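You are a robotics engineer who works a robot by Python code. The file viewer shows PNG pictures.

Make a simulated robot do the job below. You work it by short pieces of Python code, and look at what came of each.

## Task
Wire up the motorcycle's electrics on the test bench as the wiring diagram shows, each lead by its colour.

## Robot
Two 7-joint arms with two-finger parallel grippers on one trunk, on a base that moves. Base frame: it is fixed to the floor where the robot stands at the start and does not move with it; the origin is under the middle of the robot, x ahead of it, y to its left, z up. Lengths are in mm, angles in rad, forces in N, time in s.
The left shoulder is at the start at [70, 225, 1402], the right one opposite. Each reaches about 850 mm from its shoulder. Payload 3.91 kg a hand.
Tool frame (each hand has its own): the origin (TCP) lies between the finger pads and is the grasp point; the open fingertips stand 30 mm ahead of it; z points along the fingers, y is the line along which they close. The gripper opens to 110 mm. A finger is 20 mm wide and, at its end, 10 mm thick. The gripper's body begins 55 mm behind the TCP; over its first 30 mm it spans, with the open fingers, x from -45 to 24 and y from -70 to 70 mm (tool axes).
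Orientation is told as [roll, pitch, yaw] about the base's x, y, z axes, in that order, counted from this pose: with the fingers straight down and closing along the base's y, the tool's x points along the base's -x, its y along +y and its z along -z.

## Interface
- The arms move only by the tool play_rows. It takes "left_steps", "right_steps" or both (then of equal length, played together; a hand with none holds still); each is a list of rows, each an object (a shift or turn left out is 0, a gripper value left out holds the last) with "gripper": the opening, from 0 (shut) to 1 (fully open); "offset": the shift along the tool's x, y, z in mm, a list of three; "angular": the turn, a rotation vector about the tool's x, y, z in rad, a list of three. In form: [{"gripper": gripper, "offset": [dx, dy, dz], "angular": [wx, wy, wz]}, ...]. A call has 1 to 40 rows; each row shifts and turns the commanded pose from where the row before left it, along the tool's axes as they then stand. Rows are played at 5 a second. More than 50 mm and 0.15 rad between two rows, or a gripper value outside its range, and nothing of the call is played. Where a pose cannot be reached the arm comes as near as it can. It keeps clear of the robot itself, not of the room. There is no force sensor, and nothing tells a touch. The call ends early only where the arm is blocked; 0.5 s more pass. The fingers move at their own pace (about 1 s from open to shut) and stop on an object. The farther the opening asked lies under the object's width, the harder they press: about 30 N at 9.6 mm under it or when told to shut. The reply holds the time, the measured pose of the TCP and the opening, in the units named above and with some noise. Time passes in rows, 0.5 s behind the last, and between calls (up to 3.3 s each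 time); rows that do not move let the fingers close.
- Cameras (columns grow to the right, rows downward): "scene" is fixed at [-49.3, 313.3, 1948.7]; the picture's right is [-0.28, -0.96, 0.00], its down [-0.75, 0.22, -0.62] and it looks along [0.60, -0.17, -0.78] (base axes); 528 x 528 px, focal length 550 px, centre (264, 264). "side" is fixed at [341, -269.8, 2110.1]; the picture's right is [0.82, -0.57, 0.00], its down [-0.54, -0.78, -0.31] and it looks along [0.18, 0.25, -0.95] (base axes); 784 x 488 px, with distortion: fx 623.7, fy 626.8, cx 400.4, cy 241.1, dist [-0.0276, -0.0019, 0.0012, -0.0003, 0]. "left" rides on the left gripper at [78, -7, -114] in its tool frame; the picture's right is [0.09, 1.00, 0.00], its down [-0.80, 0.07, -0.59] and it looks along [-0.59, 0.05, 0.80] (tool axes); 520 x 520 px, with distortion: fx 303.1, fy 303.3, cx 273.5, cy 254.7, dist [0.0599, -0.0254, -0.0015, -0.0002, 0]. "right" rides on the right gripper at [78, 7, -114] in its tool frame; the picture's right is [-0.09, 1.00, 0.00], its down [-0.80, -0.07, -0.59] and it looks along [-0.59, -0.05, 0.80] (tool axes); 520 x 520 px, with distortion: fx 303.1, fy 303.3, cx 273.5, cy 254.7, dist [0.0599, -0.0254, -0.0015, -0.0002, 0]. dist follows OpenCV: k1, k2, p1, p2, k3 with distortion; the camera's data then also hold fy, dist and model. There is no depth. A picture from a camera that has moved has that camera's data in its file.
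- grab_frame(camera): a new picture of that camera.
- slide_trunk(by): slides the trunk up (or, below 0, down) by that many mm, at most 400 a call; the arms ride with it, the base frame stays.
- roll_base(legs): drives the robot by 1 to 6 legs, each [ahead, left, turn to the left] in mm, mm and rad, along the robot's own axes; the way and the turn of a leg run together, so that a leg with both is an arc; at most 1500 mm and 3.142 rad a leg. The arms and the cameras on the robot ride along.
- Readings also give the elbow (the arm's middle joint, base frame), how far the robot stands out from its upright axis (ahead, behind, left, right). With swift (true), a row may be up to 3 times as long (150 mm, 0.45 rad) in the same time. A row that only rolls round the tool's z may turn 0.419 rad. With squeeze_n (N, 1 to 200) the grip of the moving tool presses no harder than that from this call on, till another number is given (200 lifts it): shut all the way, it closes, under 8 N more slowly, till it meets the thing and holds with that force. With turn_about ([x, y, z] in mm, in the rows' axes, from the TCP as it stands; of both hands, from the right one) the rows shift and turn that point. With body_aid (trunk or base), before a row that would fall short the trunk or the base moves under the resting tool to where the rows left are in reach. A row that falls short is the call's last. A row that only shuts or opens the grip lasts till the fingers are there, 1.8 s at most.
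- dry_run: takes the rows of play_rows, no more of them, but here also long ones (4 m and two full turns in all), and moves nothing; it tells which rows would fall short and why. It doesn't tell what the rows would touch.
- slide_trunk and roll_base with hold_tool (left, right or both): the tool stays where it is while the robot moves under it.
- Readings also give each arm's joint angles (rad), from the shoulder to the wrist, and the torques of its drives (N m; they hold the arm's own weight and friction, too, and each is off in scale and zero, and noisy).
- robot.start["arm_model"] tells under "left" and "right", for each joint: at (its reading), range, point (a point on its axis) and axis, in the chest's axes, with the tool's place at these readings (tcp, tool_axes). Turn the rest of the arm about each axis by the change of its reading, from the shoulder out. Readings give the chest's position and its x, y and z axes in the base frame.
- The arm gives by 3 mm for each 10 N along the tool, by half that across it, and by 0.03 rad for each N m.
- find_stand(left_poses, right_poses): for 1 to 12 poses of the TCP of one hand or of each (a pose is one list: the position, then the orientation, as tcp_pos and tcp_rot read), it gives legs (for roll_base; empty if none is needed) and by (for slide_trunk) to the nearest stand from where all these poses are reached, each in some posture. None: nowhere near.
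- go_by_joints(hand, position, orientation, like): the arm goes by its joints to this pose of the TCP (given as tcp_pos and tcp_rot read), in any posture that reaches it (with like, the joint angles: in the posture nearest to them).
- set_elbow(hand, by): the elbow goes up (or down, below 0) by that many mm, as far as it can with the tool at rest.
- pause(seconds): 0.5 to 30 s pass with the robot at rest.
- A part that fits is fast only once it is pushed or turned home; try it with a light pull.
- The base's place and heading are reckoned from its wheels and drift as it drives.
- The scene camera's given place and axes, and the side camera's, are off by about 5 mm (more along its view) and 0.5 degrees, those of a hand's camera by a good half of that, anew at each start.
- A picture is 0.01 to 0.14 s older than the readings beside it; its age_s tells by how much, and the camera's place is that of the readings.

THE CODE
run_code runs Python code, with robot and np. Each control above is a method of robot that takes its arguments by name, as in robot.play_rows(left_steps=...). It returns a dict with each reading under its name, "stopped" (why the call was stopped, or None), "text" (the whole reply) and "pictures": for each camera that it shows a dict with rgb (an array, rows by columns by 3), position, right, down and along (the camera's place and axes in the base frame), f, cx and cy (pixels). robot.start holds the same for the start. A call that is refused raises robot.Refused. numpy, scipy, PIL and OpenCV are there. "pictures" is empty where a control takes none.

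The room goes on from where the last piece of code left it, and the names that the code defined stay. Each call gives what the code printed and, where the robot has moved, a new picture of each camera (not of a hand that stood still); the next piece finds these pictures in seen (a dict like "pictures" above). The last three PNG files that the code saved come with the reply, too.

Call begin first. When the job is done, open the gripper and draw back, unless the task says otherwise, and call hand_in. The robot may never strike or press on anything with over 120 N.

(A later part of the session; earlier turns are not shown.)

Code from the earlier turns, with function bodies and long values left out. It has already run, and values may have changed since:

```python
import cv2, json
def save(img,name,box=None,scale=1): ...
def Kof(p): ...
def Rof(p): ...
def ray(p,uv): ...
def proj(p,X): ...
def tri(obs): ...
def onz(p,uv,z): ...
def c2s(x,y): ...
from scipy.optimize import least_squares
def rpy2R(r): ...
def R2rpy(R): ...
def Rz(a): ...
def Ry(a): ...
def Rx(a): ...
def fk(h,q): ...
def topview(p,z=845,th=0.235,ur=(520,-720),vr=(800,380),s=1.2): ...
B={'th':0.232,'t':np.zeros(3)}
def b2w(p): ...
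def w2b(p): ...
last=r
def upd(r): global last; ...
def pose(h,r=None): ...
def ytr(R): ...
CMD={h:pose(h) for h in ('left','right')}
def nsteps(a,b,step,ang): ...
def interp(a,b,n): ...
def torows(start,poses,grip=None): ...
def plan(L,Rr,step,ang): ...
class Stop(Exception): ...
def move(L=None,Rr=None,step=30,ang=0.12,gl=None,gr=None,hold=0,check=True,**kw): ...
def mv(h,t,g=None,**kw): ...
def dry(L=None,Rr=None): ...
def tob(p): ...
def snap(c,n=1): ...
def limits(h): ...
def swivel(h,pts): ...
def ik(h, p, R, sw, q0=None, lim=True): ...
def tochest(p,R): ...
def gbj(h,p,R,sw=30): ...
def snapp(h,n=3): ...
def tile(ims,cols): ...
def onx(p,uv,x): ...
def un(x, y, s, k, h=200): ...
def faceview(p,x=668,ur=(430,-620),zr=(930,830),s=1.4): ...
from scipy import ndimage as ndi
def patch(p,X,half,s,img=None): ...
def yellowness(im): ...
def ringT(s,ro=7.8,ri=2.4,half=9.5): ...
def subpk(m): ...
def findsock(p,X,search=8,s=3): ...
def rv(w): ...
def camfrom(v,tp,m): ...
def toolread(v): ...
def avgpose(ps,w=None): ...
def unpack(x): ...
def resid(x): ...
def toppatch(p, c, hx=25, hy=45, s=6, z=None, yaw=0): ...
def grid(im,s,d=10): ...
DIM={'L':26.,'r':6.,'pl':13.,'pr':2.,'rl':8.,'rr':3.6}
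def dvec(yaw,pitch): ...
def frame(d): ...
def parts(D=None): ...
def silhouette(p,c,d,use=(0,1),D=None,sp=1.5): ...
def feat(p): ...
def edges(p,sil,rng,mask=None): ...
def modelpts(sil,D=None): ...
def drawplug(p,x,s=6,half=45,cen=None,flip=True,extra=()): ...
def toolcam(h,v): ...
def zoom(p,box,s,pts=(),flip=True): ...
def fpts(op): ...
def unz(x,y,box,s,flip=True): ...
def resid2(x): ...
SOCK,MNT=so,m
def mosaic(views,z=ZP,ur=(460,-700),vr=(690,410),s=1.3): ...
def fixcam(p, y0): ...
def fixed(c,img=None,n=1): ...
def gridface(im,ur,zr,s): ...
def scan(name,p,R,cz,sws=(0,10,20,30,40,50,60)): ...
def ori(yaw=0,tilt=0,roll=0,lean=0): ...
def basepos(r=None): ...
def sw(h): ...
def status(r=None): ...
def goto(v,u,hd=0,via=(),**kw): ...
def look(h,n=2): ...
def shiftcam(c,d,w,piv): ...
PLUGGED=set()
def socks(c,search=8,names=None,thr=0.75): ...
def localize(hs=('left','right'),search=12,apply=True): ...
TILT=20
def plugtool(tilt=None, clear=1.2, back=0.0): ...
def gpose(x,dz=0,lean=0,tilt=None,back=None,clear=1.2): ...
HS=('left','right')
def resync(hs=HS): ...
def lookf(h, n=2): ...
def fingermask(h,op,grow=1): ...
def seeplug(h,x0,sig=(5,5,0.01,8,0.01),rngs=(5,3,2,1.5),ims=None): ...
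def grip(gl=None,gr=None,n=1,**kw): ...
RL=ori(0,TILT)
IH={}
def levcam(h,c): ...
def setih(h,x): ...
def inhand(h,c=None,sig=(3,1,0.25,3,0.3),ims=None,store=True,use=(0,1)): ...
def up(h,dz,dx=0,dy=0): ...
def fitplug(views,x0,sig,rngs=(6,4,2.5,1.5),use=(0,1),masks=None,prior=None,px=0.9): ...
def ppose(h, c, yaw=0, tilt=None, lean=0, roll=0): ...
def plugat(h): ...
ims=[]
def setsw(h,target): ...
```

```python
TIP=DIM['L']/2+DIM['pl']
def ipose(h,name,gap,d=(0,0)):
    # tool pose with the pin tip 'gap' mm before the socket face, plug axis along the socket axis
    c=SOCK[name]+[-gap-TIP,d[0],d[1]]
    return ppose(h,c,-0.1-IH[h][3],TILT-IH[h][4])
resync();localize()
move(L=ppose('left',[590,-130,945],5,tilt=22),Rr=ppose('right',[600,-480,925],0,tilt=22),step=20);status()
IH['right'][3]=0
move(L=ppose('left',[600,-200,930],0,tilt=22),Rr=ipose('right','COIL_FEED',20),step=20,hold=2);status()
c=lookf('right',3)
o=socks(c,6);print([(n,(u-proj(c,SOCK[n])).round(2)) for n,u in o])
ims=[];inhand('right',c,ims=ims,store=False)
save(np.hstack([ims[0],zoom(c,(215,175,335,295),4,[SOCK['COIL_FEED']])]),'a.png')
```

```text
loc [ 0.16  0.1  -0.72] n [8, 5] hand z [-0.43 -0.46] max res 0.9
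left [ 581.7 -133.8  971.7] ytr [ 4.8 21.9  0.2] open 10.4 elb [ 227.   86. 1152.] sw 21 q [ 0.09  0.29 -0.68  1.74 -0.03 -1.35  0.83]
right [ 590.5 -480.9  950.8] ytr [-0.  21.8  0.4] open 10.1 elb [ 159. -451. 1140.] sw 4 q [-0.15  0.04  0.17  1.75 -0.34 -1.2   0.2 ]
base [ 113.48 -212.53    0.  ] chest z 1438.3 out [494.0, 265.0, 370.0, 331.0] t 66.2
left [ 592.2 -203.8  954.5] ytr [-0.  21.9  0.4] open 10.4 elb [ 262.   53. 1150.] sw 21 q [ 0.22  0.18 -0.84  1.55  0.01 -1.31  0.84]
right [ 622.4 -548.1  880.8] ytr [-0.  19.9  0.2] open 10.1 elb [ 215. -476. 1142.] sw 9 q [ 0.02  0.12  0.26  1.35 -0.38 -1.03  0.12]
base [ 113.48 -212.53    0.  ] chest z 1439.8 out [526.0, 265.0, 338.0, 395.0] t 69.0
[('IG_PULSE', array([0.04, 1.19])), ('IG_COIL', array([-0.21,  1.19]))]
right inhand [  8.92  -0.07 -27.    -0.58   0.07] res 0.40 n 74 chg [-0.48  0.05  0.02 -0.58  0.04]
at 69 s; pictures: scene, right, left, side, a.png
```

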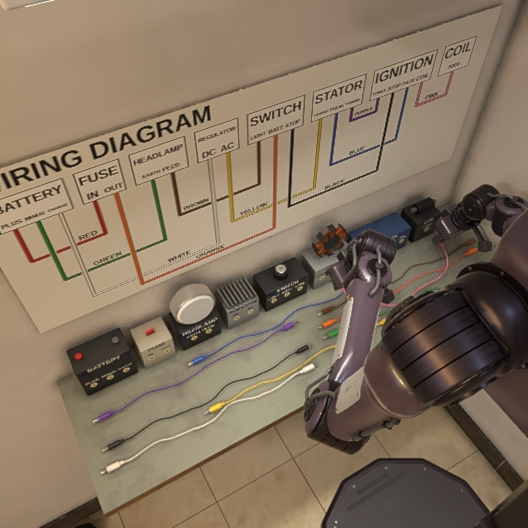

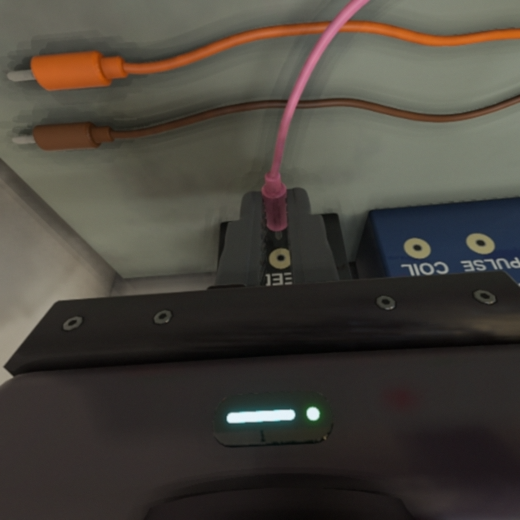

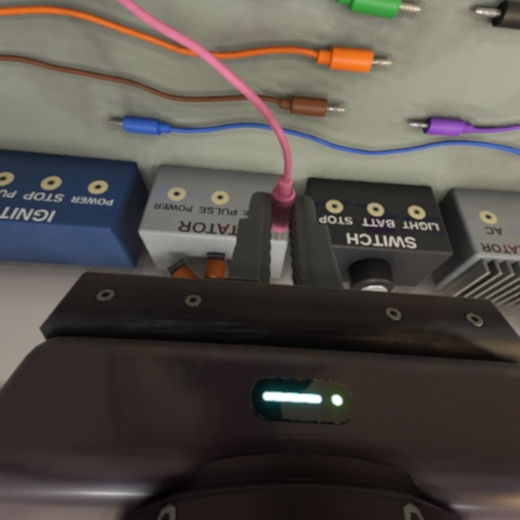

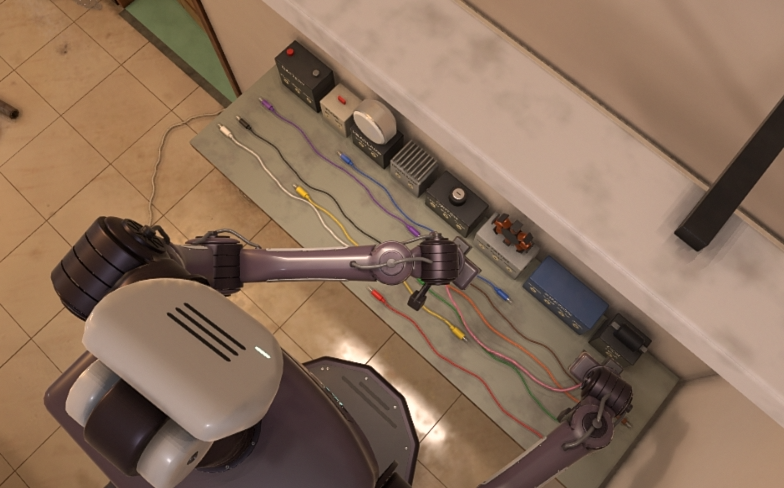

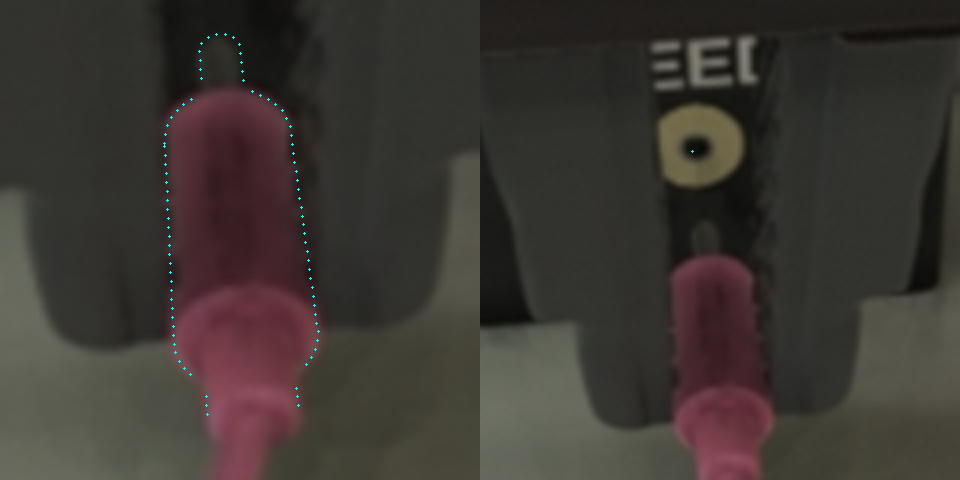

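```python
def findhole(c,X,search=4,rad=4.6):
    s=4;pa=patch(c,X,int(rad+1+search),s).astype(np.float32);f=yellowness(pa)*1.5+pa.mean(2)*0.5
    g=np.arange(-int(rad*s),int(rad*s)+1)/s;r=np.hypot(*np.meshgrid(g,g))
    T=ndi.gaussian_filter((r>2.3).astype(np.float32),0.7*s)
    m=cv2.matchTemplate(f,T,cv2.TM_CCOEFF_NORMED,mask=(r<rad).astype(np.float32));m[~np.isfinite(m)]=-1
    k=subpk(m)
    if k is None: return None
    o=(m.shape[0]-1)/2
    return proj(c,X+np.array([0,-(k[0]-o)/s,-(k[1]-o)/s])),k[2]
def tipat(h):
    p,R=CMD[h];return p+R@RL.T@(IH[h][:3]+TIP*dvec(*IH[h][3:5]))
def aim(h,name,target=True,sig=(0.8,1.0,0.5),ims=None,upd_=True):
    c=look(h,3);rd=c['tp'][0]-CMD[h][0]
    tp=(CMD[h][0],avgpose([c['tp'],CMD[h]],[3,1])[1]);c=camfrom(c,tp,MNT[h]);c['tp']=tp
    o=[(n,u,0.2) for n,u in socks(c,5) if n!=name]
    sc_=None
    if target:
        d=findhole(c,SOCK[name])
        if d is not None and d[1]>0.85: o.append((name,d[0],0.12))
        sc_=None if d is None else round(float(d[1]),2)
    def f(e):
        q=shiftcam(c,e[:3],e[3:]/1000,tp[0])
        return np.r_[e/np.r_[sig,1.5,1.5,1.5],(e[2]-rd[2])/0.7,np.concatenate([(proj(q,SOCK[n])-u)/s for n,u,s in o]) if o else []]
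    s=least_squares(f,np.zeros(6),max_nfev=40);e=s.x
    q=shiftcam(c,e[:3],e[3:]/1000,tp[0])
    old=CMD[h];CMD[h]=q['tp'];t=tipat(h)-SOCK[name]
    if not upd_: CMD[h]=old
    print(h,name,'corr',e[:3],'read',rd,'n',len(o),'hole',sc_,'maxres %.1f'%np.abs(s.fun).max(),'tip-sock',t)
    if ims is not None:
        p,R=q['tp'];ims.append(zoom(q,(235,180,315,285),5,[SOCK[name],t+SOCK[name]]))
    return q
ims=[]
inhand('right',sig=(1,1,0.2,0.5,0.2))
aim('right','COIL_FEED',ims=ims)
mv('right',ipose('right','COIL_FEED',10),step=5,hold=2);aim('right','COIL_FEED',ims=ims)
mv('right',ipose('right','COIL_FEED',3),step=4,hold=2);aim('right','COIL_FEED',target=False,ims=ims)
save(np.hstack(ims),'a.png');print(last['right_joint torques'])
```

```text
right inhand [  8.98  -0.01 -27.02  -0.25   0.06] res 0.36 n 75 chg [-0.42  0.11 -0.   -0.25  0.02]
right COIL_FEED corr [ 0.48  0.66 -0.85] read [ 0.59 -0.39 -0.44] n 3 hole 0.98 maxres 1.7 tip-sock [-18.77  -0.07  -1.72]
right COIL_FEED corr [-0.09 -0.73 -0.03] read [-1.05 -1.34 -0.53] n 3 hole 0.98 maxres 0.7 tip-sock [-10.08  -0.77  -0.02]
right COIL_FEED corr [0.14 0.46 0.01] read [0.42 0.35 0.15] n 2 hole None maxres 0.5 tip-sock [-2.84  0.41  0.04]
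[8.72, 3.85, 0.43, 8.89, -0.09, 0.36, 0.02]
at 71 s; pictures: scene, right, side, a.png
```

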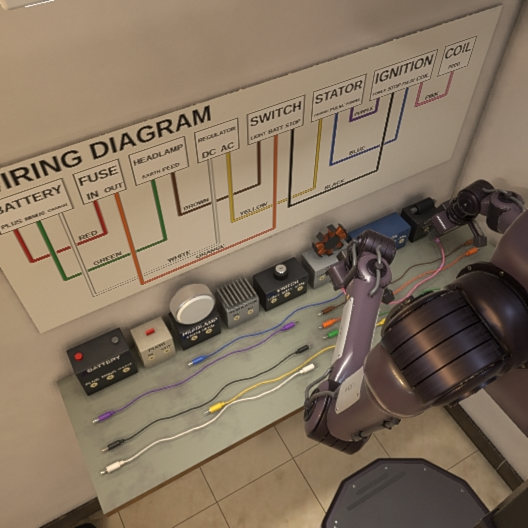

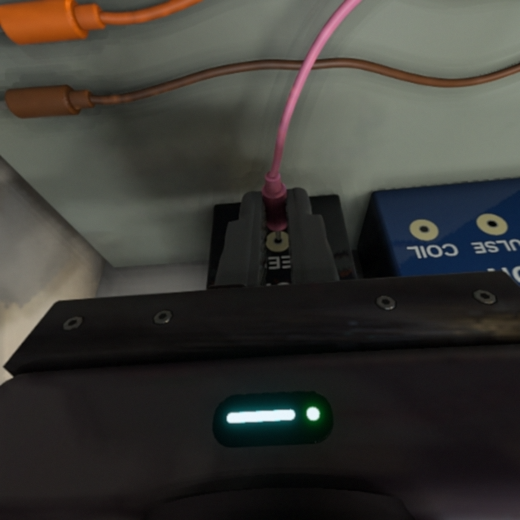

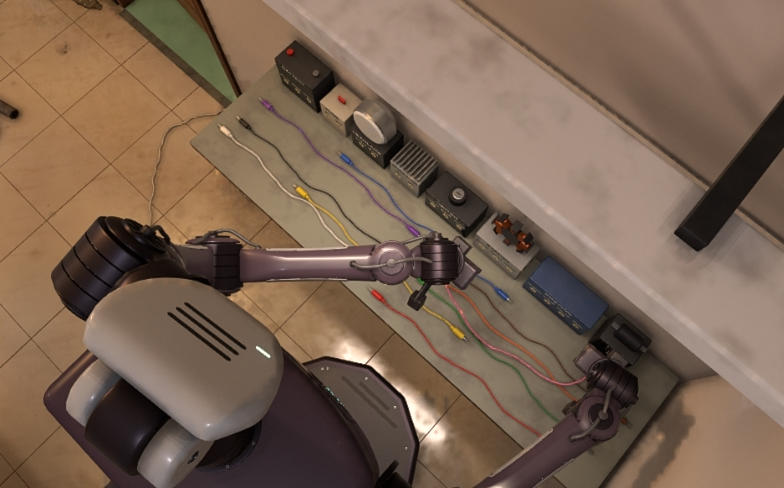

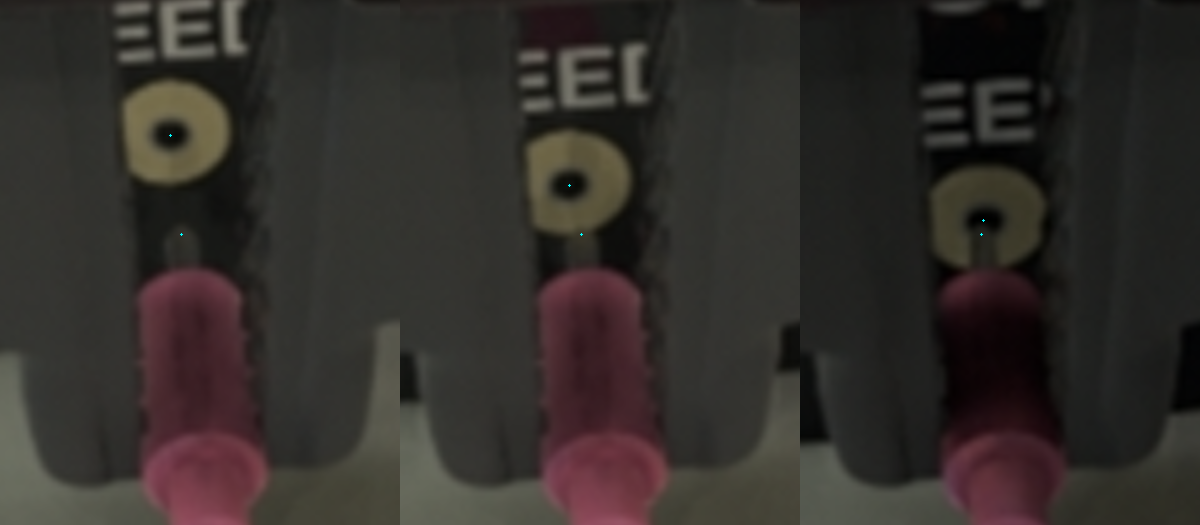

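```python
def jac(h):
    p,R,pts,ax=fk(h,last[h+'_joint angles']);C=Rz(-B['th'])@np.array(last['chest axes']).T
    return C@np.cross(ax,p+R@[0,0,28]-pts).T/1000
def force(h,tau0):
    return np.linalg.lstsq(jac(h).T,np.array(last[h+'_joint torques'])-tau0,rcond=None)[0]
h='right';name='COIL_FEED';tau0=np.array(last[h+'_joint torques']);ims=[]
for gap in (-1,-4,-8):
    mv(h,ipose(h,name,gap),step=1.5,hold=1)
    print('gap',gap,'F',force(h,tau0).round(1),'dtau',np.array(last[h+'_joint torques'])-tau0)
    q=aim(h,name,target=False,ims=ims,upd_=False);xx=inhand(h,q,sig=(3,1,0.25,1,0.3),store=False)
    if abs(xx[0]-IH[h][0])>1.5: break
save(np.hstack(ims),'a.png')
```

```text
gap -1 F [ 1.1  0.3 -0.3] dtau [ 0.58 -0.27 -0.23  0.16  0.19  0.04  0.06]
right COIL_FEED corr [-0.27  0.04  0.26] read [-0.09 -1.44  0.9 ] n 2 hole None maxres 0.9 tip-sock [0.64 0.1  0.15]
right inhand [  8.94   0.06 -27.03  -0.33   0.05] res 0.29 n 75 chg [-0.03  0.07 -0.   -0.08 -0.  ]
gap -4 F [ 5.8 -1.  -2.7] dtau [ 2.39  0.7  -0.58  0.31  0.19  0.46  0.02]
right COIL_FEED corr [-1.41  0.07  0.04] read [-1.3  -0.36  0.69] n 2 hole None maxres 1.8 tip-sock [ 2.47  0.1  -0.12]
right inhand [  8.76   0.05 -27.02  -0.23   0.05] res 0.30 n 74 chg [-0.22  0.07  0.    0.02 -0.01]
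gap -8 F [ 4.5 -0.2 -1.7] dtau [ 1.99 -0.19 -0.07  0.44  0.13  0.48  0.02]
right COIL_FEED corr [-1.24  0.08 -0.19] read [-1.64 -1.08  0.35] n 2 hole None maxres 1.6 tip-sock [ 6.63  0.18 -0.36]
right inhand [  8.83   0.05 -27.02  -0.12   0.04] res 0.35 n 75 chg [-0.15  0.06  0.    0.13 -0.02]
at 73 s; pictures: scene, right, side, a.png
```

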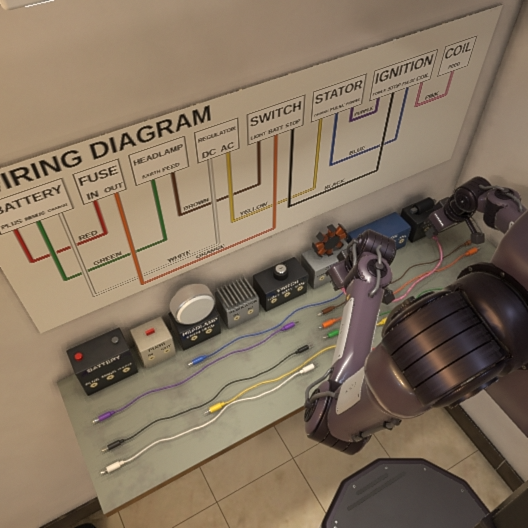

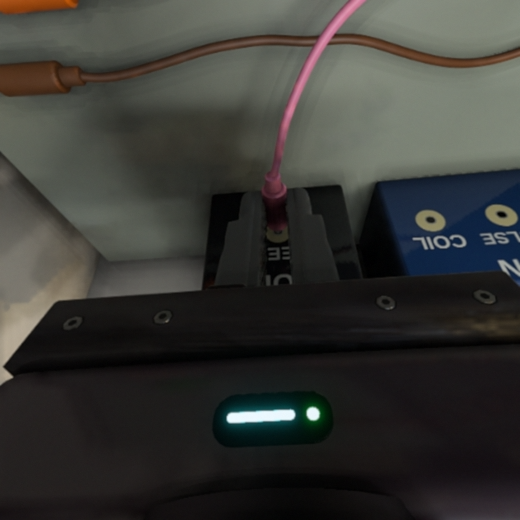

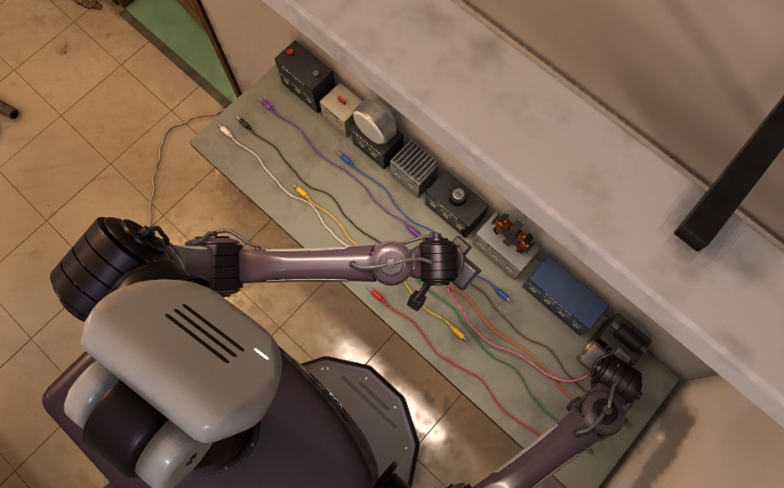

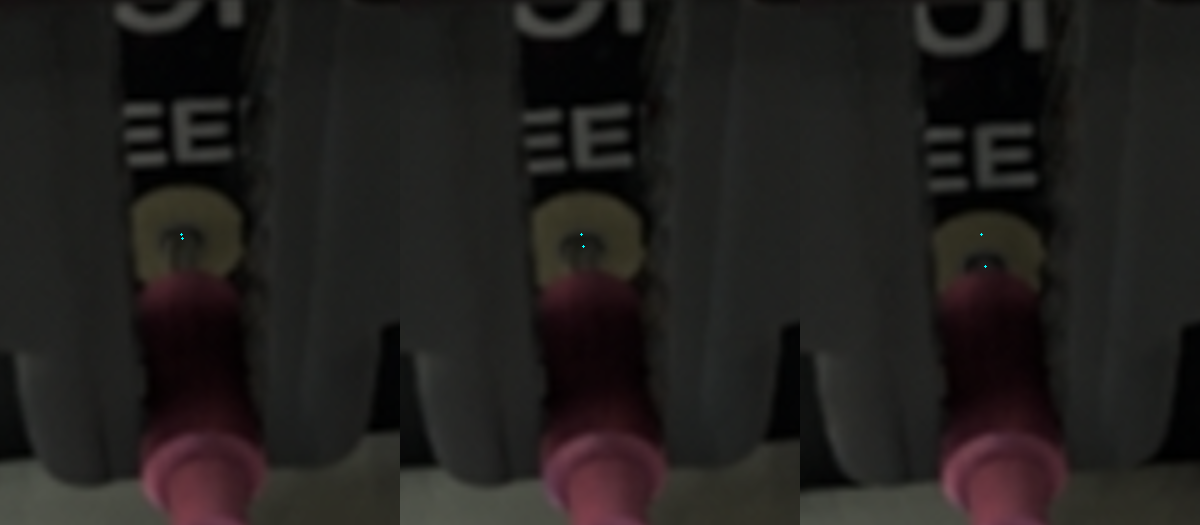

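```python
ims=[]
for gap in (-12,-14.5,-16,-17.5,-19):
    mv(h,ipose(h,name,gap),step=1.5,hold=1)
    F=force(h,tau0);print('gap',gap,'F',F.round(1))
    q=aim(h,name,target=False,ims=ims,upd_=False,sig=(3,1,0.7));xx=inhand(h,q,sig=(3,1,0.25,1,0.3),store=False)
    if abs(xx[0]-IH[h][0])>1.5 or F[0]>16: break
save(np.hstack(ims),'a.png')
```

```text
gap -12 F [11.8 -1.1 -5. ]
right COIL_FEED corr [-3.88 -0.15  0.23] read [-3.67 -0.03  0.77] n 1 hole None maxres 1.3 tip-sock [ 7.91 -0.1  -0.04]
right inhand [  8.75   0.05 -27.01  -0.13   0.07] res 0.32 n 74 chg [-0.22  0.06  0.02  0.11  0.02]
gap -14.5 F [13.1  0.  -4.8]
right COIL_FEED corr [-5.14 -0.07  0.31] read [-5.3  -0.86  1.  ] n 1 hole None maxres 1.7 tip-sock [ 9.1  -0.06 -0.03]
right inhand [  8.72   0.05 -26.98  -0.1    0.07] res 0.37 n 74 chg [-0.25  0.07  0.04  0.14  0.01]
gap -16 F [ 8.3  0.5 -1.9]
right COIL_FEED corr [-4.13 -0.09  0.28] read [-3.93 -1.29  0.86] n 1 hole None maxres 1.4 tip-sock [11.63 -0.09 -0.04]
right inhand [  8.81   0.07 -26.99  -0.19   0.09] res 0.37 n 74 chg [-0.16  0.09  0.04  0.06  0.03]
gap -17.5 F [12.5 -0.2 -5.3]
right COIL_FEED corr [-4.65 -0.32  0.52] read [-3.68 -1.1   1.47] n 1 hole None maxres 1.6 tip-sock [12.62 -0.29  0.22]
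right inhand [  8.68   0.06 -26.97  -0.21   0.1 ] res 0.35 n 74 chg [-0.3   0.07  0.05  0.04  0.04]
gap -19 F [13.  -0.1 -4. ]
right COIL_FEED corr [-5.31 -0.08  0.34] read [-4.81 -1.11  1.05] n 1 hole None maxres 1.8 tip-sock [13.41 -0.07 -0.03]
right inhand [  8.7    0.04 -26.96  -0.29   0.11] res 0.38 n 74 chg [-0.28  0.05  0.06 -0.05  0.05]
at 77 s; pictures: scene, right, side, a.png
```

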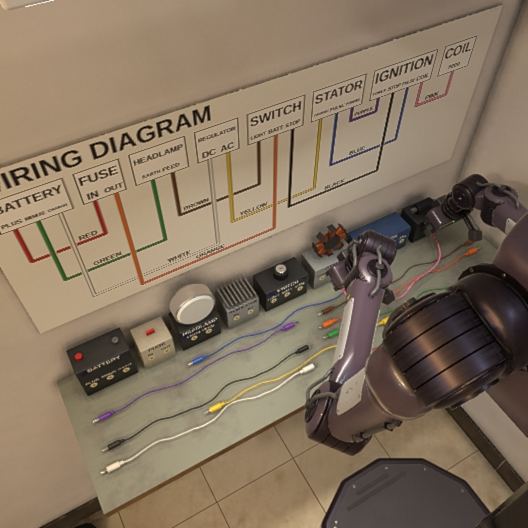

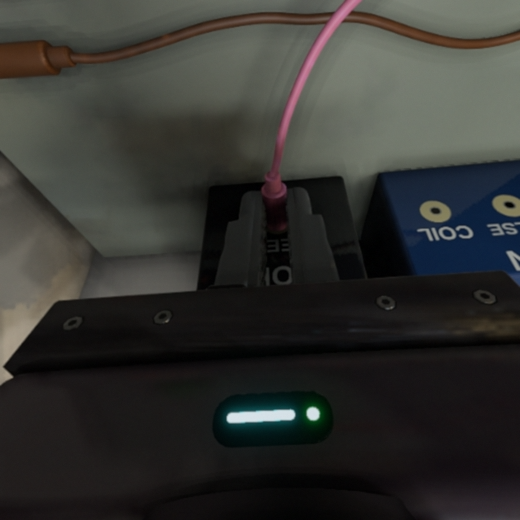

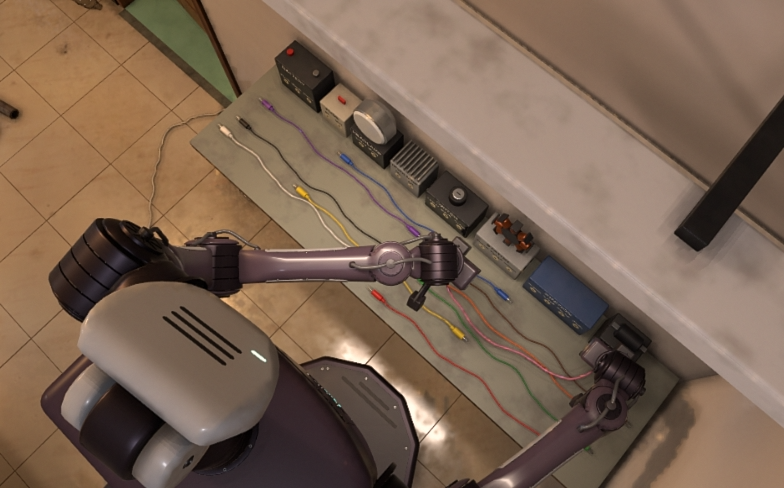

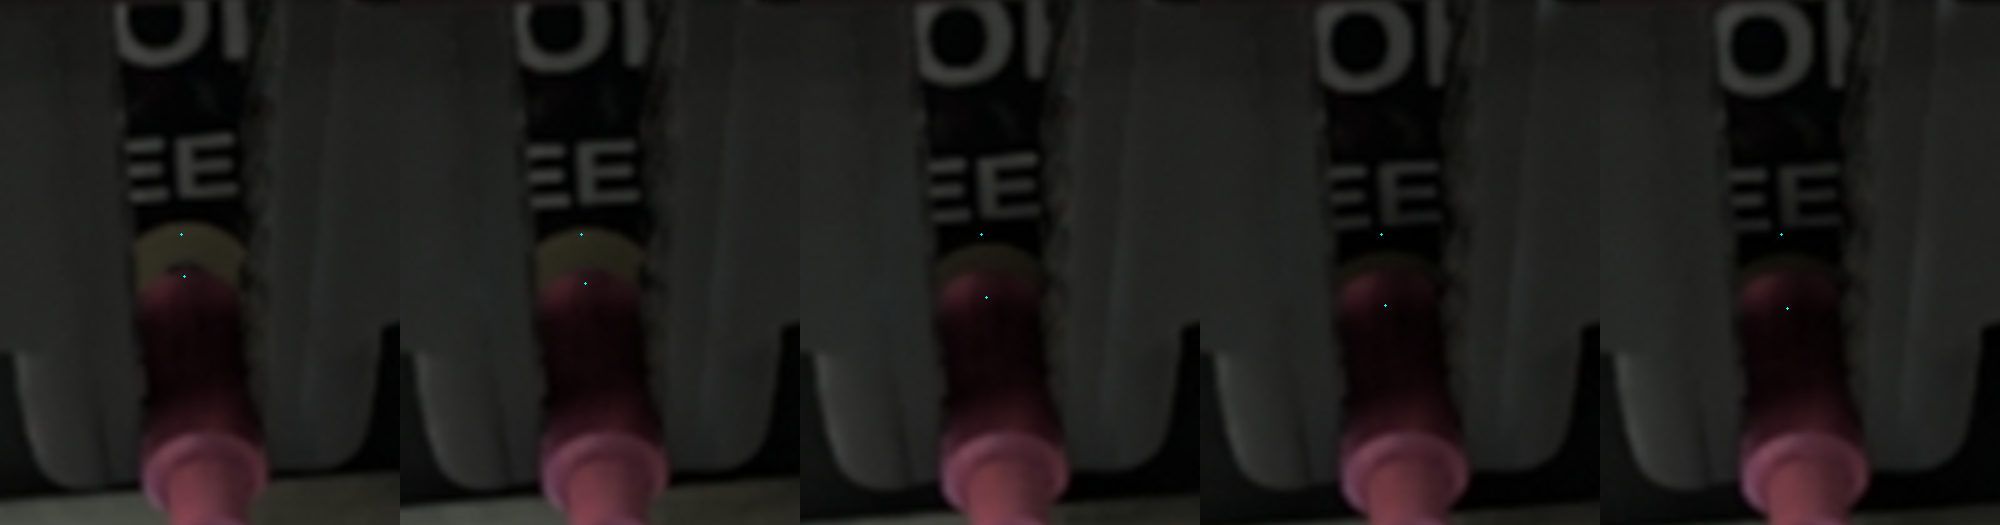

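```python
ims=[]
for gap in (-20.5,-22,-23.5):
    mv(h,ipose(h,name,gap),step=1.5,hold=1,check=False)
    F=force(h,tau0);print('gap',gap,'F',F.round(1))
    q=aim(h,name,target=False,ims=ims,upd_=False,sig=(6,1,0.7));xx=inhand(h,q,sig=(3,1,0.25,1,0.3),store=False)
    if abs(xx[0]-IH[h][0])>1.5 or F[0]>21: break
save(np.hstack(ims),'a.png')
```

```text
off right [-6.32 -1.04  1.59] 0.016189617180030032
gap -20.5 F [16.  -1.1 -5.8]
right COIL_FEED corr [-6.69  0.01  0.25] read [-6.33 -1.06  0.6 ] n 1 hole None maxres 1.1 tip-sock [13.49  0.01 -0.17]
right inhand [  8.68   0.05 -26.97  -0.35   0.11] res 0.39 n 74 chg [-0.29  0.06  0.05 -0.1   0.05]
off right [-7.72 -1.07  1.59] 0.021168324289958157
gap -22 F [18.3 -0.4 -5.6]
right COIL_FEED corr [0.   0.   0.66] read [-8.07 -1.07  1.32] n 0 hole None maxres 0.9 tip-sock [21.59 -0.03  0.13]
right inhand [  8.72   0.05 -26.96  -0.28   0.11] res 0.38 n 74 chg [-0.26  0.07  0.06 -0.03  0.05]
off right [-9.1  -0.99  1.69] 0.024119693917527184
gap -23.5 F [23.1 -1.  -8.1]
right COIL_FEED corr [0.   0.   0.46] read [-9.17 -1.27  0.92] n 0 hole None maxres 0.7 tip-sock [23.02 -0.01 -0.16]
right inhand [  8.63   0.09 -26.97  -0.17   0.11] res 0.40 n 72 chg [-0.34  0.1   0.06  0.08  0.05]
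at 78 s; pictures: scene, side, a.png
```

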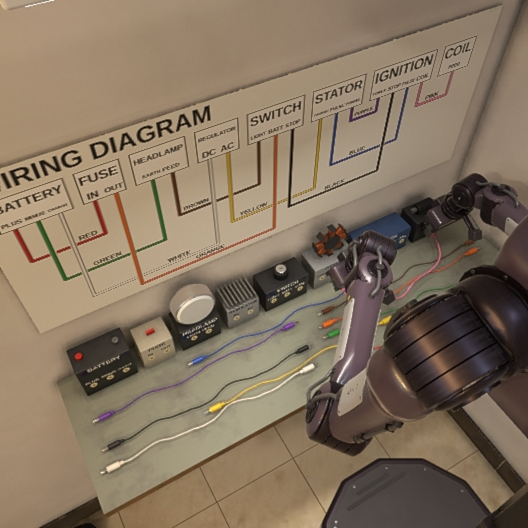

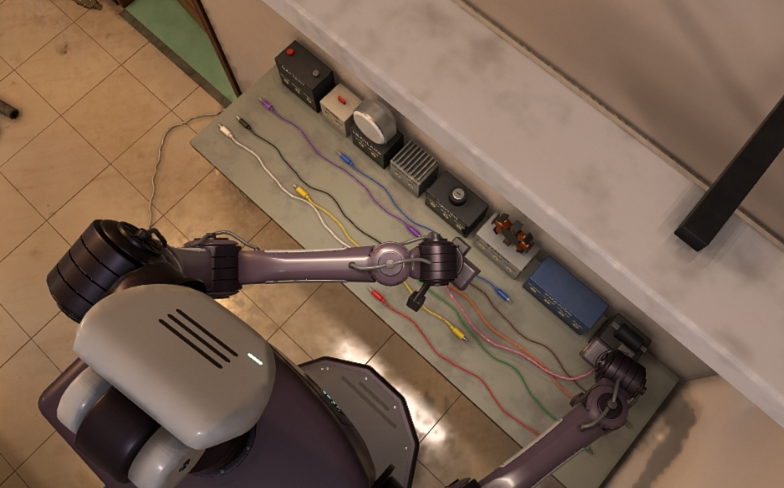

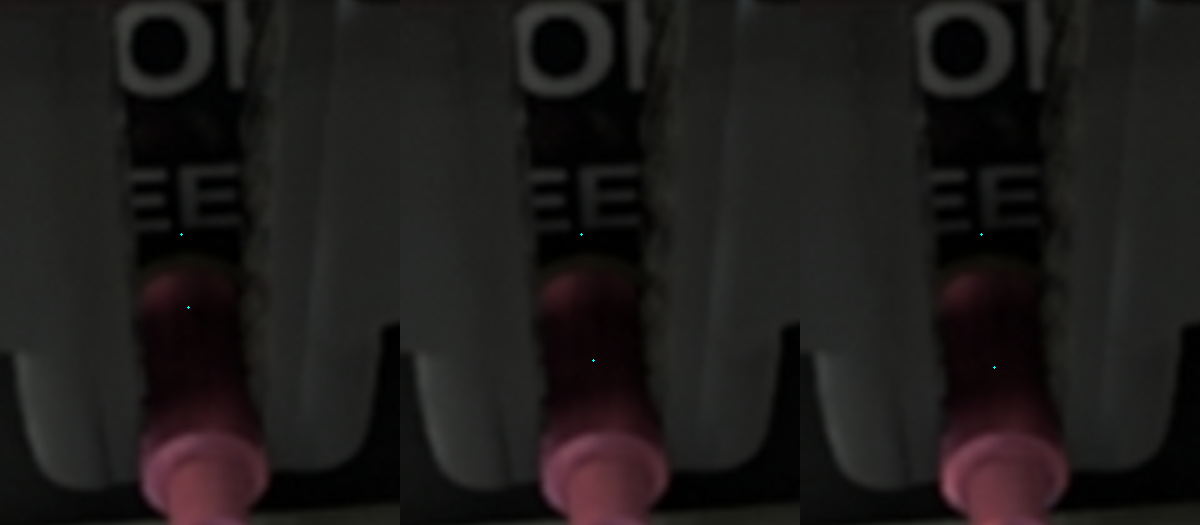

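```python
ims=[]
for gap in (-13.7,-12,-21,-14):
    mv(h,ipose(h,name,gap),step=2.5,hold=1,check=False) if gap!=-21 else mv(h,ipose(h,name,-19.5),step=2.5,hold=1,check=False)
    F=force(h,tau0);print('gap',gap,'F',F.round(1))
    q=aim(h,name,target=False,ims=ims,upd_=False,sig=(6,1,0.7))
save(np.hstack(ims),'a.png')
```

```text
gap -13.7 F [3.7 1.8 0.2]
right COIL_FEED corr [-0.45 -0.26  0.34] read [ 0.63 -1.35  0.77] n 1 hole None maxres 0.6 tip-sock [13.08 -0.24  0.12]
gap -12 F [0.1 0.4 0.5]
right COIL_FEED corr [ 1.   -0.31  0.4 ] read [ 2.12 -1.17  0.89] n 1 hole None maxres 0.7 tip-sock [12.94 -0.29  0.32]
gap -21 F [14.2 -0.3 -7.8]
right COIL_FEED corr [-6.06 -0.18  0.44] read [-5.84 -1.08  1.05] n 1 hole None maxres 1.0 tip-sock [13.18 -0.19  0.1 ]
gap -14 F [ 3.5  1.6 -1.3]
right COIL_FEED corr [-0.34  0.06 -0.02] read [-0.37 -1.04 -0.05] n 1 hole None maxres 0.1 tip-sock [13.54  0.03 -0.18]
at 82 s; pictures: scene, side, a.png
```

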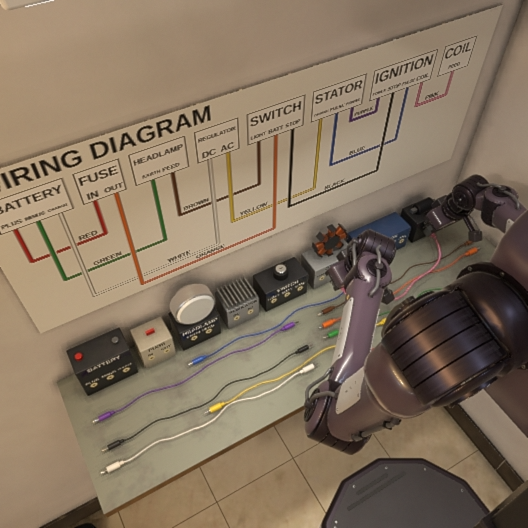

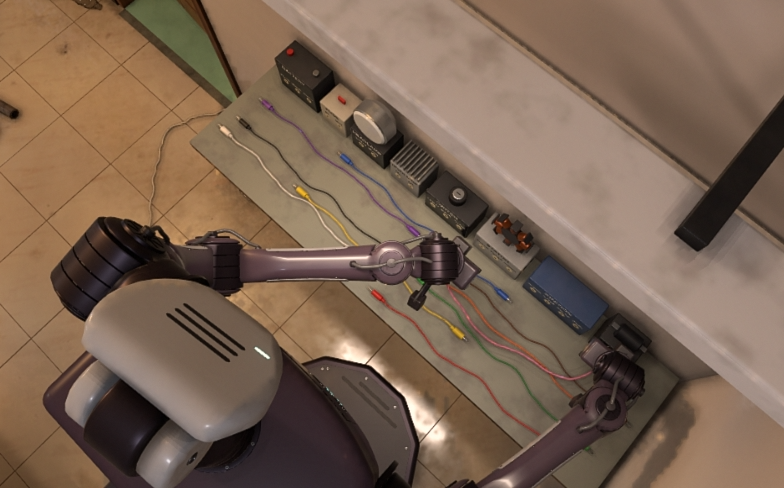

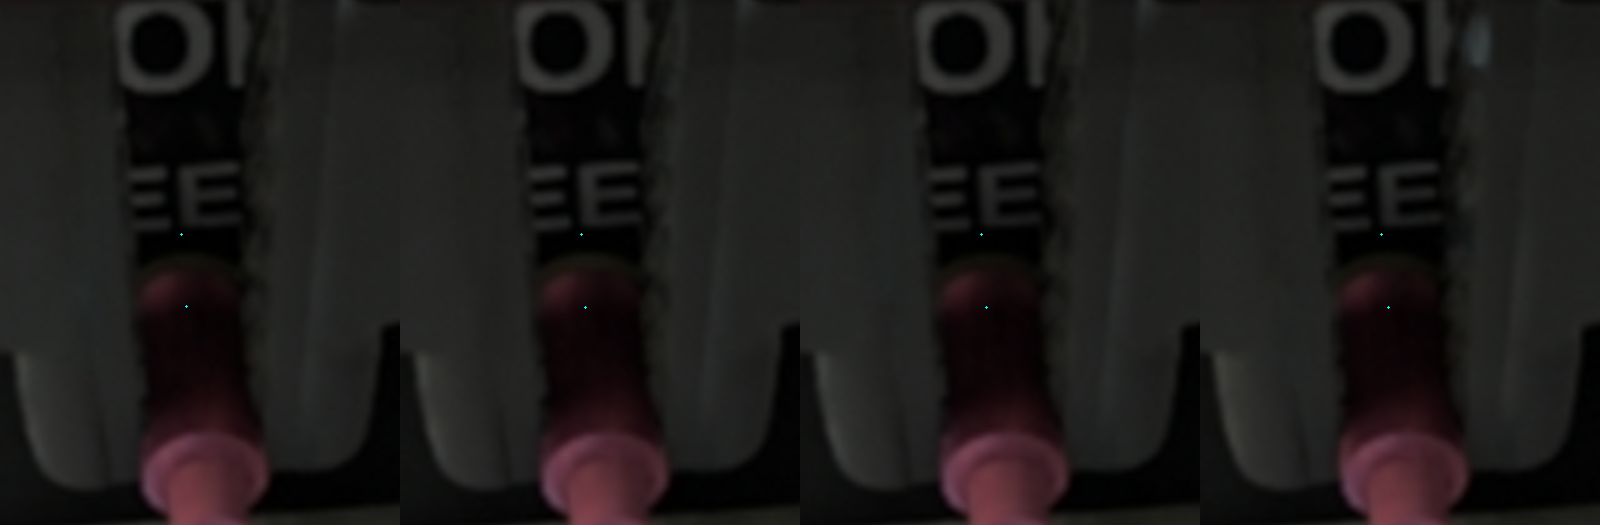

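```python
def release(h,op=20,d=40):
    grip(**{'gl' if h=='left' else 'gr':op},n=2)
    p,R=CMD[h];mv(h,(p-R[:,2]*d,R),step=10,hold=1)
release('right',20,45);PLUGGED.add('COIL_FEED')
c=look('right',3)
def seatcheck(c,name,ims=None):
    # pose from free sockets, then fit the plug along the socket axis
    o=socks(c,6);tp=c['tp']
    def f(e):
        q=shiftcam(c,e[:3],e[3:]/1000,tp[0])
        return np.r_[e/[1,1,.6,1.5,1.5,1.5],np.concatenate([(proj(q,SOCK[n])-u)/0.15 for n,u in o]) if o else []]
    e=least_squares(f,np.zeros(6)).x;q=shiftcam(c,e[:3],e[3:]/1000,tp[0])
    xx,er,n=fitplug([q],[*(SOCK[name]+[-13,0,0]),0,0],[4,1,0.1,3,0.3],rngs=(4,2.5,1.5),masks=[fingermask(c['cam'],last[c['cam']+'_opening'])])
    print(name,'body gap %.2f'%(SOCK[name][0]-xx[0]-12.5),'dy %.2f'%(xx[1]-SOCK[name][1]),xx[3:],'res %.2f'%er,n,len(o))
    if ims is not None: ims.append(drawplug(q,xx,6,40))
ims=[];seatcheck(c,'COIL_FEED',ims);save(ims[0],'a.png');status()
```

```text
open 10.4 20.5
COIL_FEED body gap 0.75 dy -0.02 [ 0.07 -0.02] res 0.33 65 2
left [ 589.1 -203.5  955.8] ytr [-0.  21.8  0.3] open 10.4 elb [ 264.   52. 1152.] sw 21 q [ 0.22  0.18 -0.84  1.55  0.01 -1.31  0.84]
right [ 639.5 -548.5  926.1] ytr [ 0.2 19.5  0. ] open 20.5 elb [ 226. -471. 1142.] sw 6 q [ 0.07  0.1   0.3   1.44 -0.43 -1.16  0.14]
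base [ 113.48 -212.53    0.  ] chest z 1437.9 out [544.0, 265.0, 338.0, 395.0] t 84.0
at 84 s; pictures: scene, right, side, a.png
```

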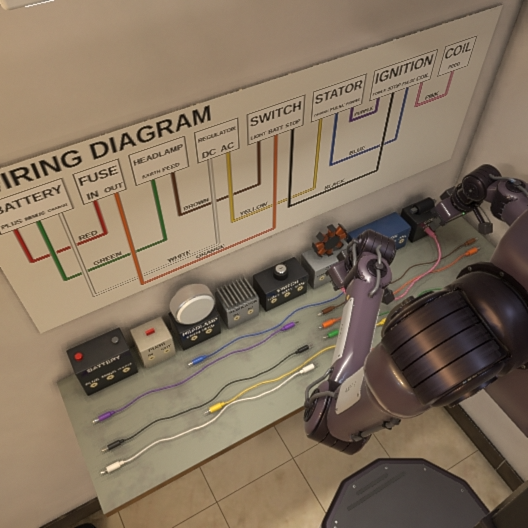

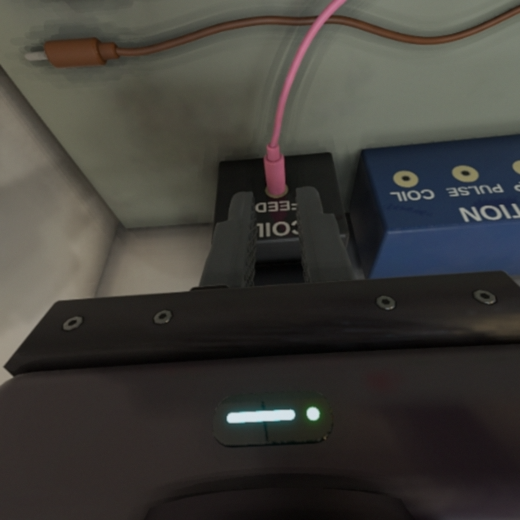

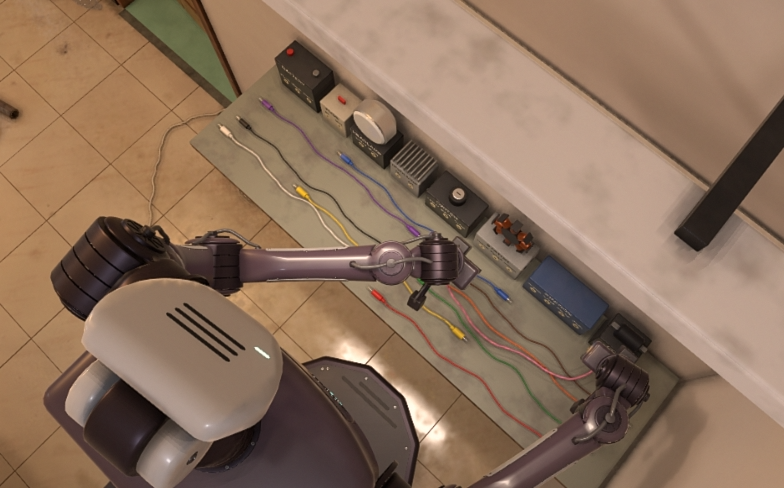

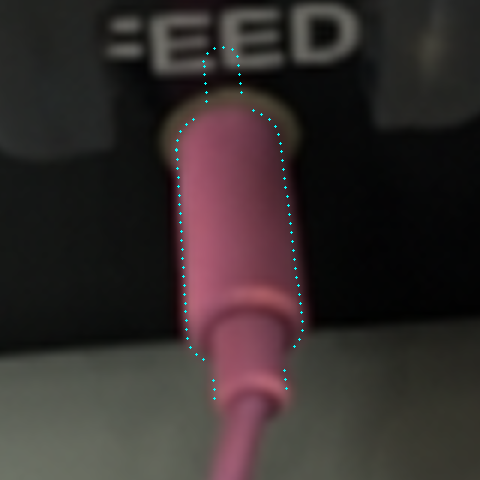

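```python
def scanb(h,tp,base,cz=1438,sws=(0,10,20,30,40,50,60)):
    Rb=Rz(np.radians(base[2]));p=Rb.T@(tp[0]-[base[0],base[1],0])-[3,0,cz];R=Rb.T@tp[1]
    out=[];q0=None
    for s_ in sws:
        q,e,pts,s,mg=ik(h,p,R,s_,q0);q0=q
        out.append('%2d:%s'%(s_,('%.2f(%d,q4 %.1f,q6 %.1f)'%(mg,abs(pts[3][1]),q[3],q[5])) if e<0.3 and abs(s-s_)<1 else '--'))
    print(h,base,p.round(),' '.join(out))
for base in ((150,-290,0),(150,-250,-15),(150,-220,-15),(140,-220,-25)):
    scanb('left',ipose('left','IG_COIL',-23),base,sws=(10,30,50))
scanb('right',([400,-420,920],ori(0,25)),(113,-212,0),sws=(0,10,20,30))
```

```text
left (150, -290, 0) [ 512. -173. -556.] 10:-- 30:-- 50:--
left (150, -250, -15) [ 550.  -72. -556.] 10:0.07(114,q4 0.5,q6 -1.0) 30:0.14(130,q4 0.5,q6 -1.0) 50:0.15(131,q4 0.5,q6 -0.9)
left (150, -220, -15) [ 557. -101. -556.] 10:-- 30:-- 50:--
left (140, -220, -25) [ 575.    2. -556.] 10:0.18(146,q4 0.6,q6 -1.0) 30:0.27(169,q4 0.6,q6 -1.1) 50:0.29(174,q4 0.6,q6 -1.0)
Traceback (most recent call last):
  File "code38", line 11, in <module>
    scanb('right',([400,-420,920],ori(0,25)),(113,-212,0),sws=(0,10,20,30))
    ~~~~~^^^^^^^^^^^^^^^^^^^^^^^^^^^^^^^^^^^^^^^^^^^^^^^^^^^^^^^^^^^^^^^^^^
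  File "code38", line 3, in scanb
    Rb=Rz(np.radians(base[2]));p=Rb.T@(tp[0]-[base[0],base[1],0])-[3,0,cz];R=Rb.T@tp[1]
                                       ~~~~~^~~~~~~~~~~~~~~~~~~~
TypeError: unsupported operand type(s) for -: 'list' and 'list'
at 84 s; pictures: none, as the robot has not moved
```

```python
for cz in (1380,1340):
  for base in ((150,-270,0),(150,-250,-15),(140,-220,-25)):
    scanb('left',ipose('left','IG_COIL',-23),base,cz,sws=(10,30,50))
for cz in (1438,1370):
  for p in ([400,-420,920],[380,-420,940],[350,-420,920]): scanb('right',(np.array(p),ori(0,25)),(113,-212,0),cz,sws=(0,10,20,30))
```

```text
left (150, -270, 0) [ 512. -193. -498.] 10:-- 30:-- 50:--
left (150, -250, -15) [ 550.  -72. -498.] 10:0.15(135,q4 0.9,q6 -1.2) 30:0.25(163,q4 0.9,q6 -1.2) 50:0.26(166,q4 0.8,q6 -1.1)
left (140, -220, -25) [ 575.    2. -498.] 10:0.24(163,q4 0.9,q6 -1.2) 30:0.36(197,q4 0.9,q6 -1.3) 50:0.39(204,q4 0.8,q6 -1.1)
left (150, -270, 0) [ 512. -193. -458.] 10:-- 30:0.01(95,q4 0.7,q6 -1.2) 50:0.00(90,q4 0.6,q6 -1.1)
left (150, -250, -15) [ 550.  -72. -458.] 10:0.17(141,q4 1.0,q6 -1.3) 30:0.28(173,q4 1.0,q6 -1.3) 50:0.29(174,q4 0.9,q6 -1.2)
left (140, -220, -25) [ 575.    2. -458.] 10:0.25(167,q4 1.0,q6 -1.3) 30:0.39(206,q4 1.1,q6 -1.4) 50:0.41(211,q4 0.9,q6 -1.2)
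right (113, -212, 0) [ 284. -208. -518.]  0:0.36(251,q4 2.1,q6 -0.8) 10:0.38(297,q4 2.1,q6 -0.9) 20:0.41(340,q4 2.1,q6 -0.9) 30:0.44(380,q4 2.1,q6 -0.9)
right (113, -212, 0) [ 264. -208. -498.]  0:0.27(258,q4 2.2,q6 -0.8) 10:0.29(305,q4 2.2,q6 -0.9) 20:0.33(349,q4 2.2,q6 -0.9) 30:0.34(389,q4 2.2,q6 -0.9)
right (113, -212, 0) [ 234. -208. -518.]  0:0.20(271,q4 2.1,q6 -0.7) 10:0.23(317,q4 2.1,q6 -0.8) 20:0.27(360,q4 2.1,q6 -0.8) 30:0.33(398,q4 2.1,q6 -0.8)
right (113, -212, 0) [ 284. -208. -450.]  0:0.21(253,q4 2.3,q6 -1.0) 10:0.21(301,q4 2.3,q6 -1.0) 20:0.21(348,q4 2.3,q6 -1.0) 30:0.21(390,q4 2.3,q6 -1.0)
right (113, -212, 0) [ 264. -208. -430.]  0:0.12(260,q4 2.4,q6 -1.0) 10:0.12(309,q4 2.4,q6 -1.0) 20:0.12(356,q4 2.4,q6 -1.0) 30:0.12(399,q4 2.4,q6 -1.0)
right (113, -212, 0) [ 234. -208. -450.]  0:0.10(275,q4 2.4,q6 -0.9) 10:0.13(323,q4 2.4,q6 -0.9) 20:0.15(368,q4 2.4,q6 -0.9) 30:0.15(409,q4 2.4,q6 -0.9)
at 84 s; pictures: none, as the robot has not moved
```

```python
move(Rr=[([600,-520,960],ori(0,22)),([440,-410,985],ori(0,28))],step=25);status()
move(L=ppose('left',[585,-200,975],10,tilt=26));
r=upd(robot.slide_trunk(by=-45));resync();status()
```

```text
left [ 589.  -203.2  955.8] ytr [-0.  21.8  0.3] open 10.4 elb [ 266.   50. 1147.] sw 21 q [ 0.23  0.18 -0.84  1.55  0.01 -1.31  0.84]
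right [ 439.7 -412.3  985.6] ytr [-0.  27.5 -0.1] open 20.5 elb [  16. -529. 1208.] sw 13 q [-0.72  0.33 -0.24  2.24  0.21 -1.01  0.21]
base [ 113.48 -212.53    0.  ] chest z 1437.5 out [495.0, 265.0, 337.0, 383.0] t 87.2
left [ 572.  -205.8  955.9] ytr [ 9.7 26.  -0.1] open 10.4 elb [ 285.   77. 1118.] sw 29 q [ 0.31  0.27 -1.03  1.7   0.17 -1.46  1.03]
right [ 438.1 -410.4  941.8] ytr [ 0.1 27.5 -0.1] open 20.5 elb [  14. -529. 1169.] sw 13 q [-0.72  0.33 -0.24  2.23  0.21 -1.01  0.21]
base [ 113.48 -212.53    0.  ] chest z 1395.5 out [479.0, 265.0, 359.0, 383.0] t 89.5
at 90 s; pictures: scene, right, left, side
```

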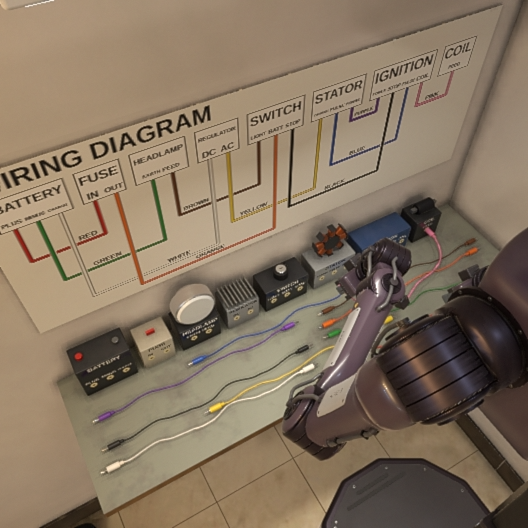

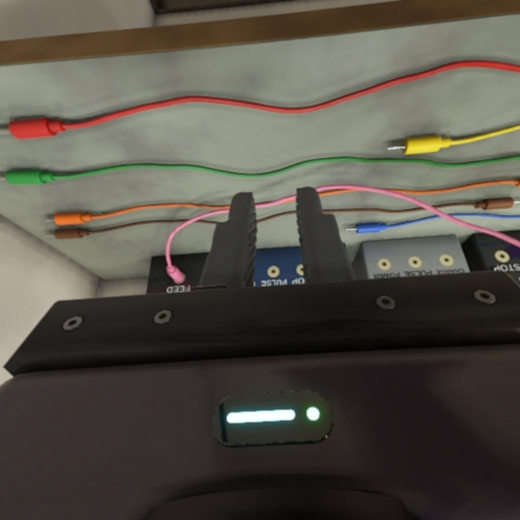

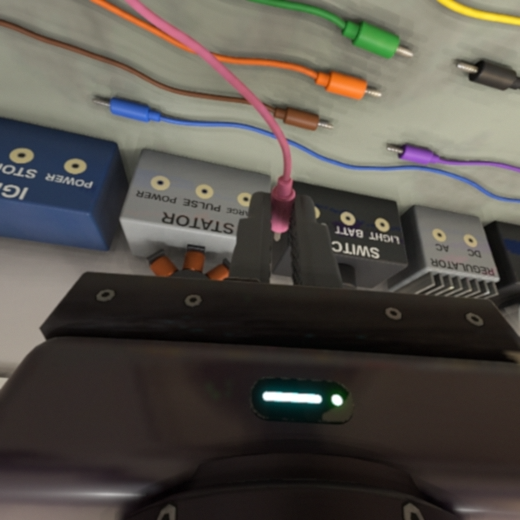

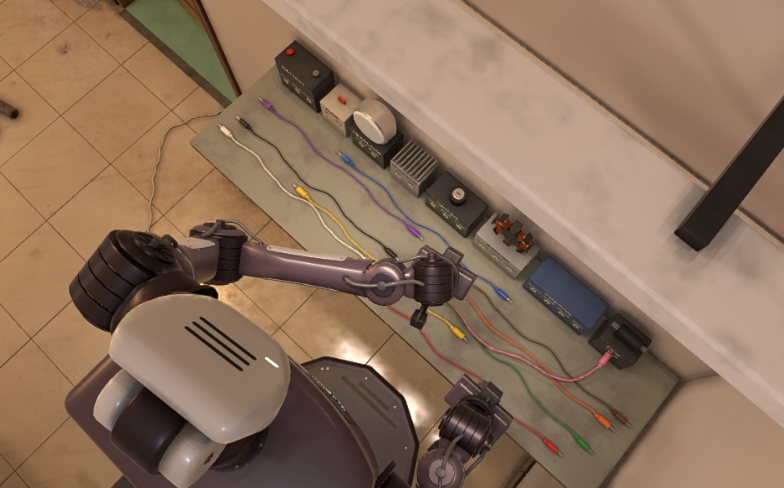

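```python
def goto(v,u,hd=0,turnfirst=False,**kw):
    cur=basepos();t=np.radians(hd)-cur[2];dd=np.array([v,u])-cur[:2]
    if abs(t)<0.03: d=Rz(-cur[2])[:2,:2]@dd;legs=[[d[0],d[1],t]]
    elif turnfirst: d=Rz(-cur[2]-t)[:2,:2]@dd;legs=[[0,0,t],[d[0],d[1],0]]
    else: d=Rz(-cur[2])[:2,:2]@dd;legs=[[d[0],d[1],0],[0,0,t]]
    legs=[[float(a) for a in l] for l in legs if np.hypot(l[0],l[1])>2 or abs(l[2])>0.005]
    r=upd(robot.roll_base(legs=legs,**kw))
    o=basepos()[:2]-cur[:2];B['t']=B['t']-Rz(B['th'])@np.r_[o*[0.015,0.028],0]
    resync();return r
goto(148,-218,-25,turnfirst=True);localize(search=14);localize(search=5);status()
```

```text
loc [-0.15  0.06  0.25] n [4, 2] hand z [-0.22  0.18] max res 0.7
loc [-0.31 -0.11  0.91] n [4, 2] hand z [-0.06  0.22] max res 0.6
left [ 568.1 -405.6  954.2] ytr [-15.  26.   0.] open 10.4 elb [ 427.  -28. 1118.] sw 29 q [ 0.32  0.27 -1.04  1.7   0.17 -1.46  1.04]
right [ 359.  -534.7  941. ] ytr [-25.1  27.8  -0.2] open 20.5 elb [ -75. -463. 1168.] sw 13 q [-0.72  0.33 -0.24  2.23  0.22 -1.    0.21]
base [ 146.55 -216.01   -0.43] chest z 1394.2 out [482.0, 265.0, 358.0, 384.0] t 92.4
at 93 s; pictures: scene, right, left, side
```

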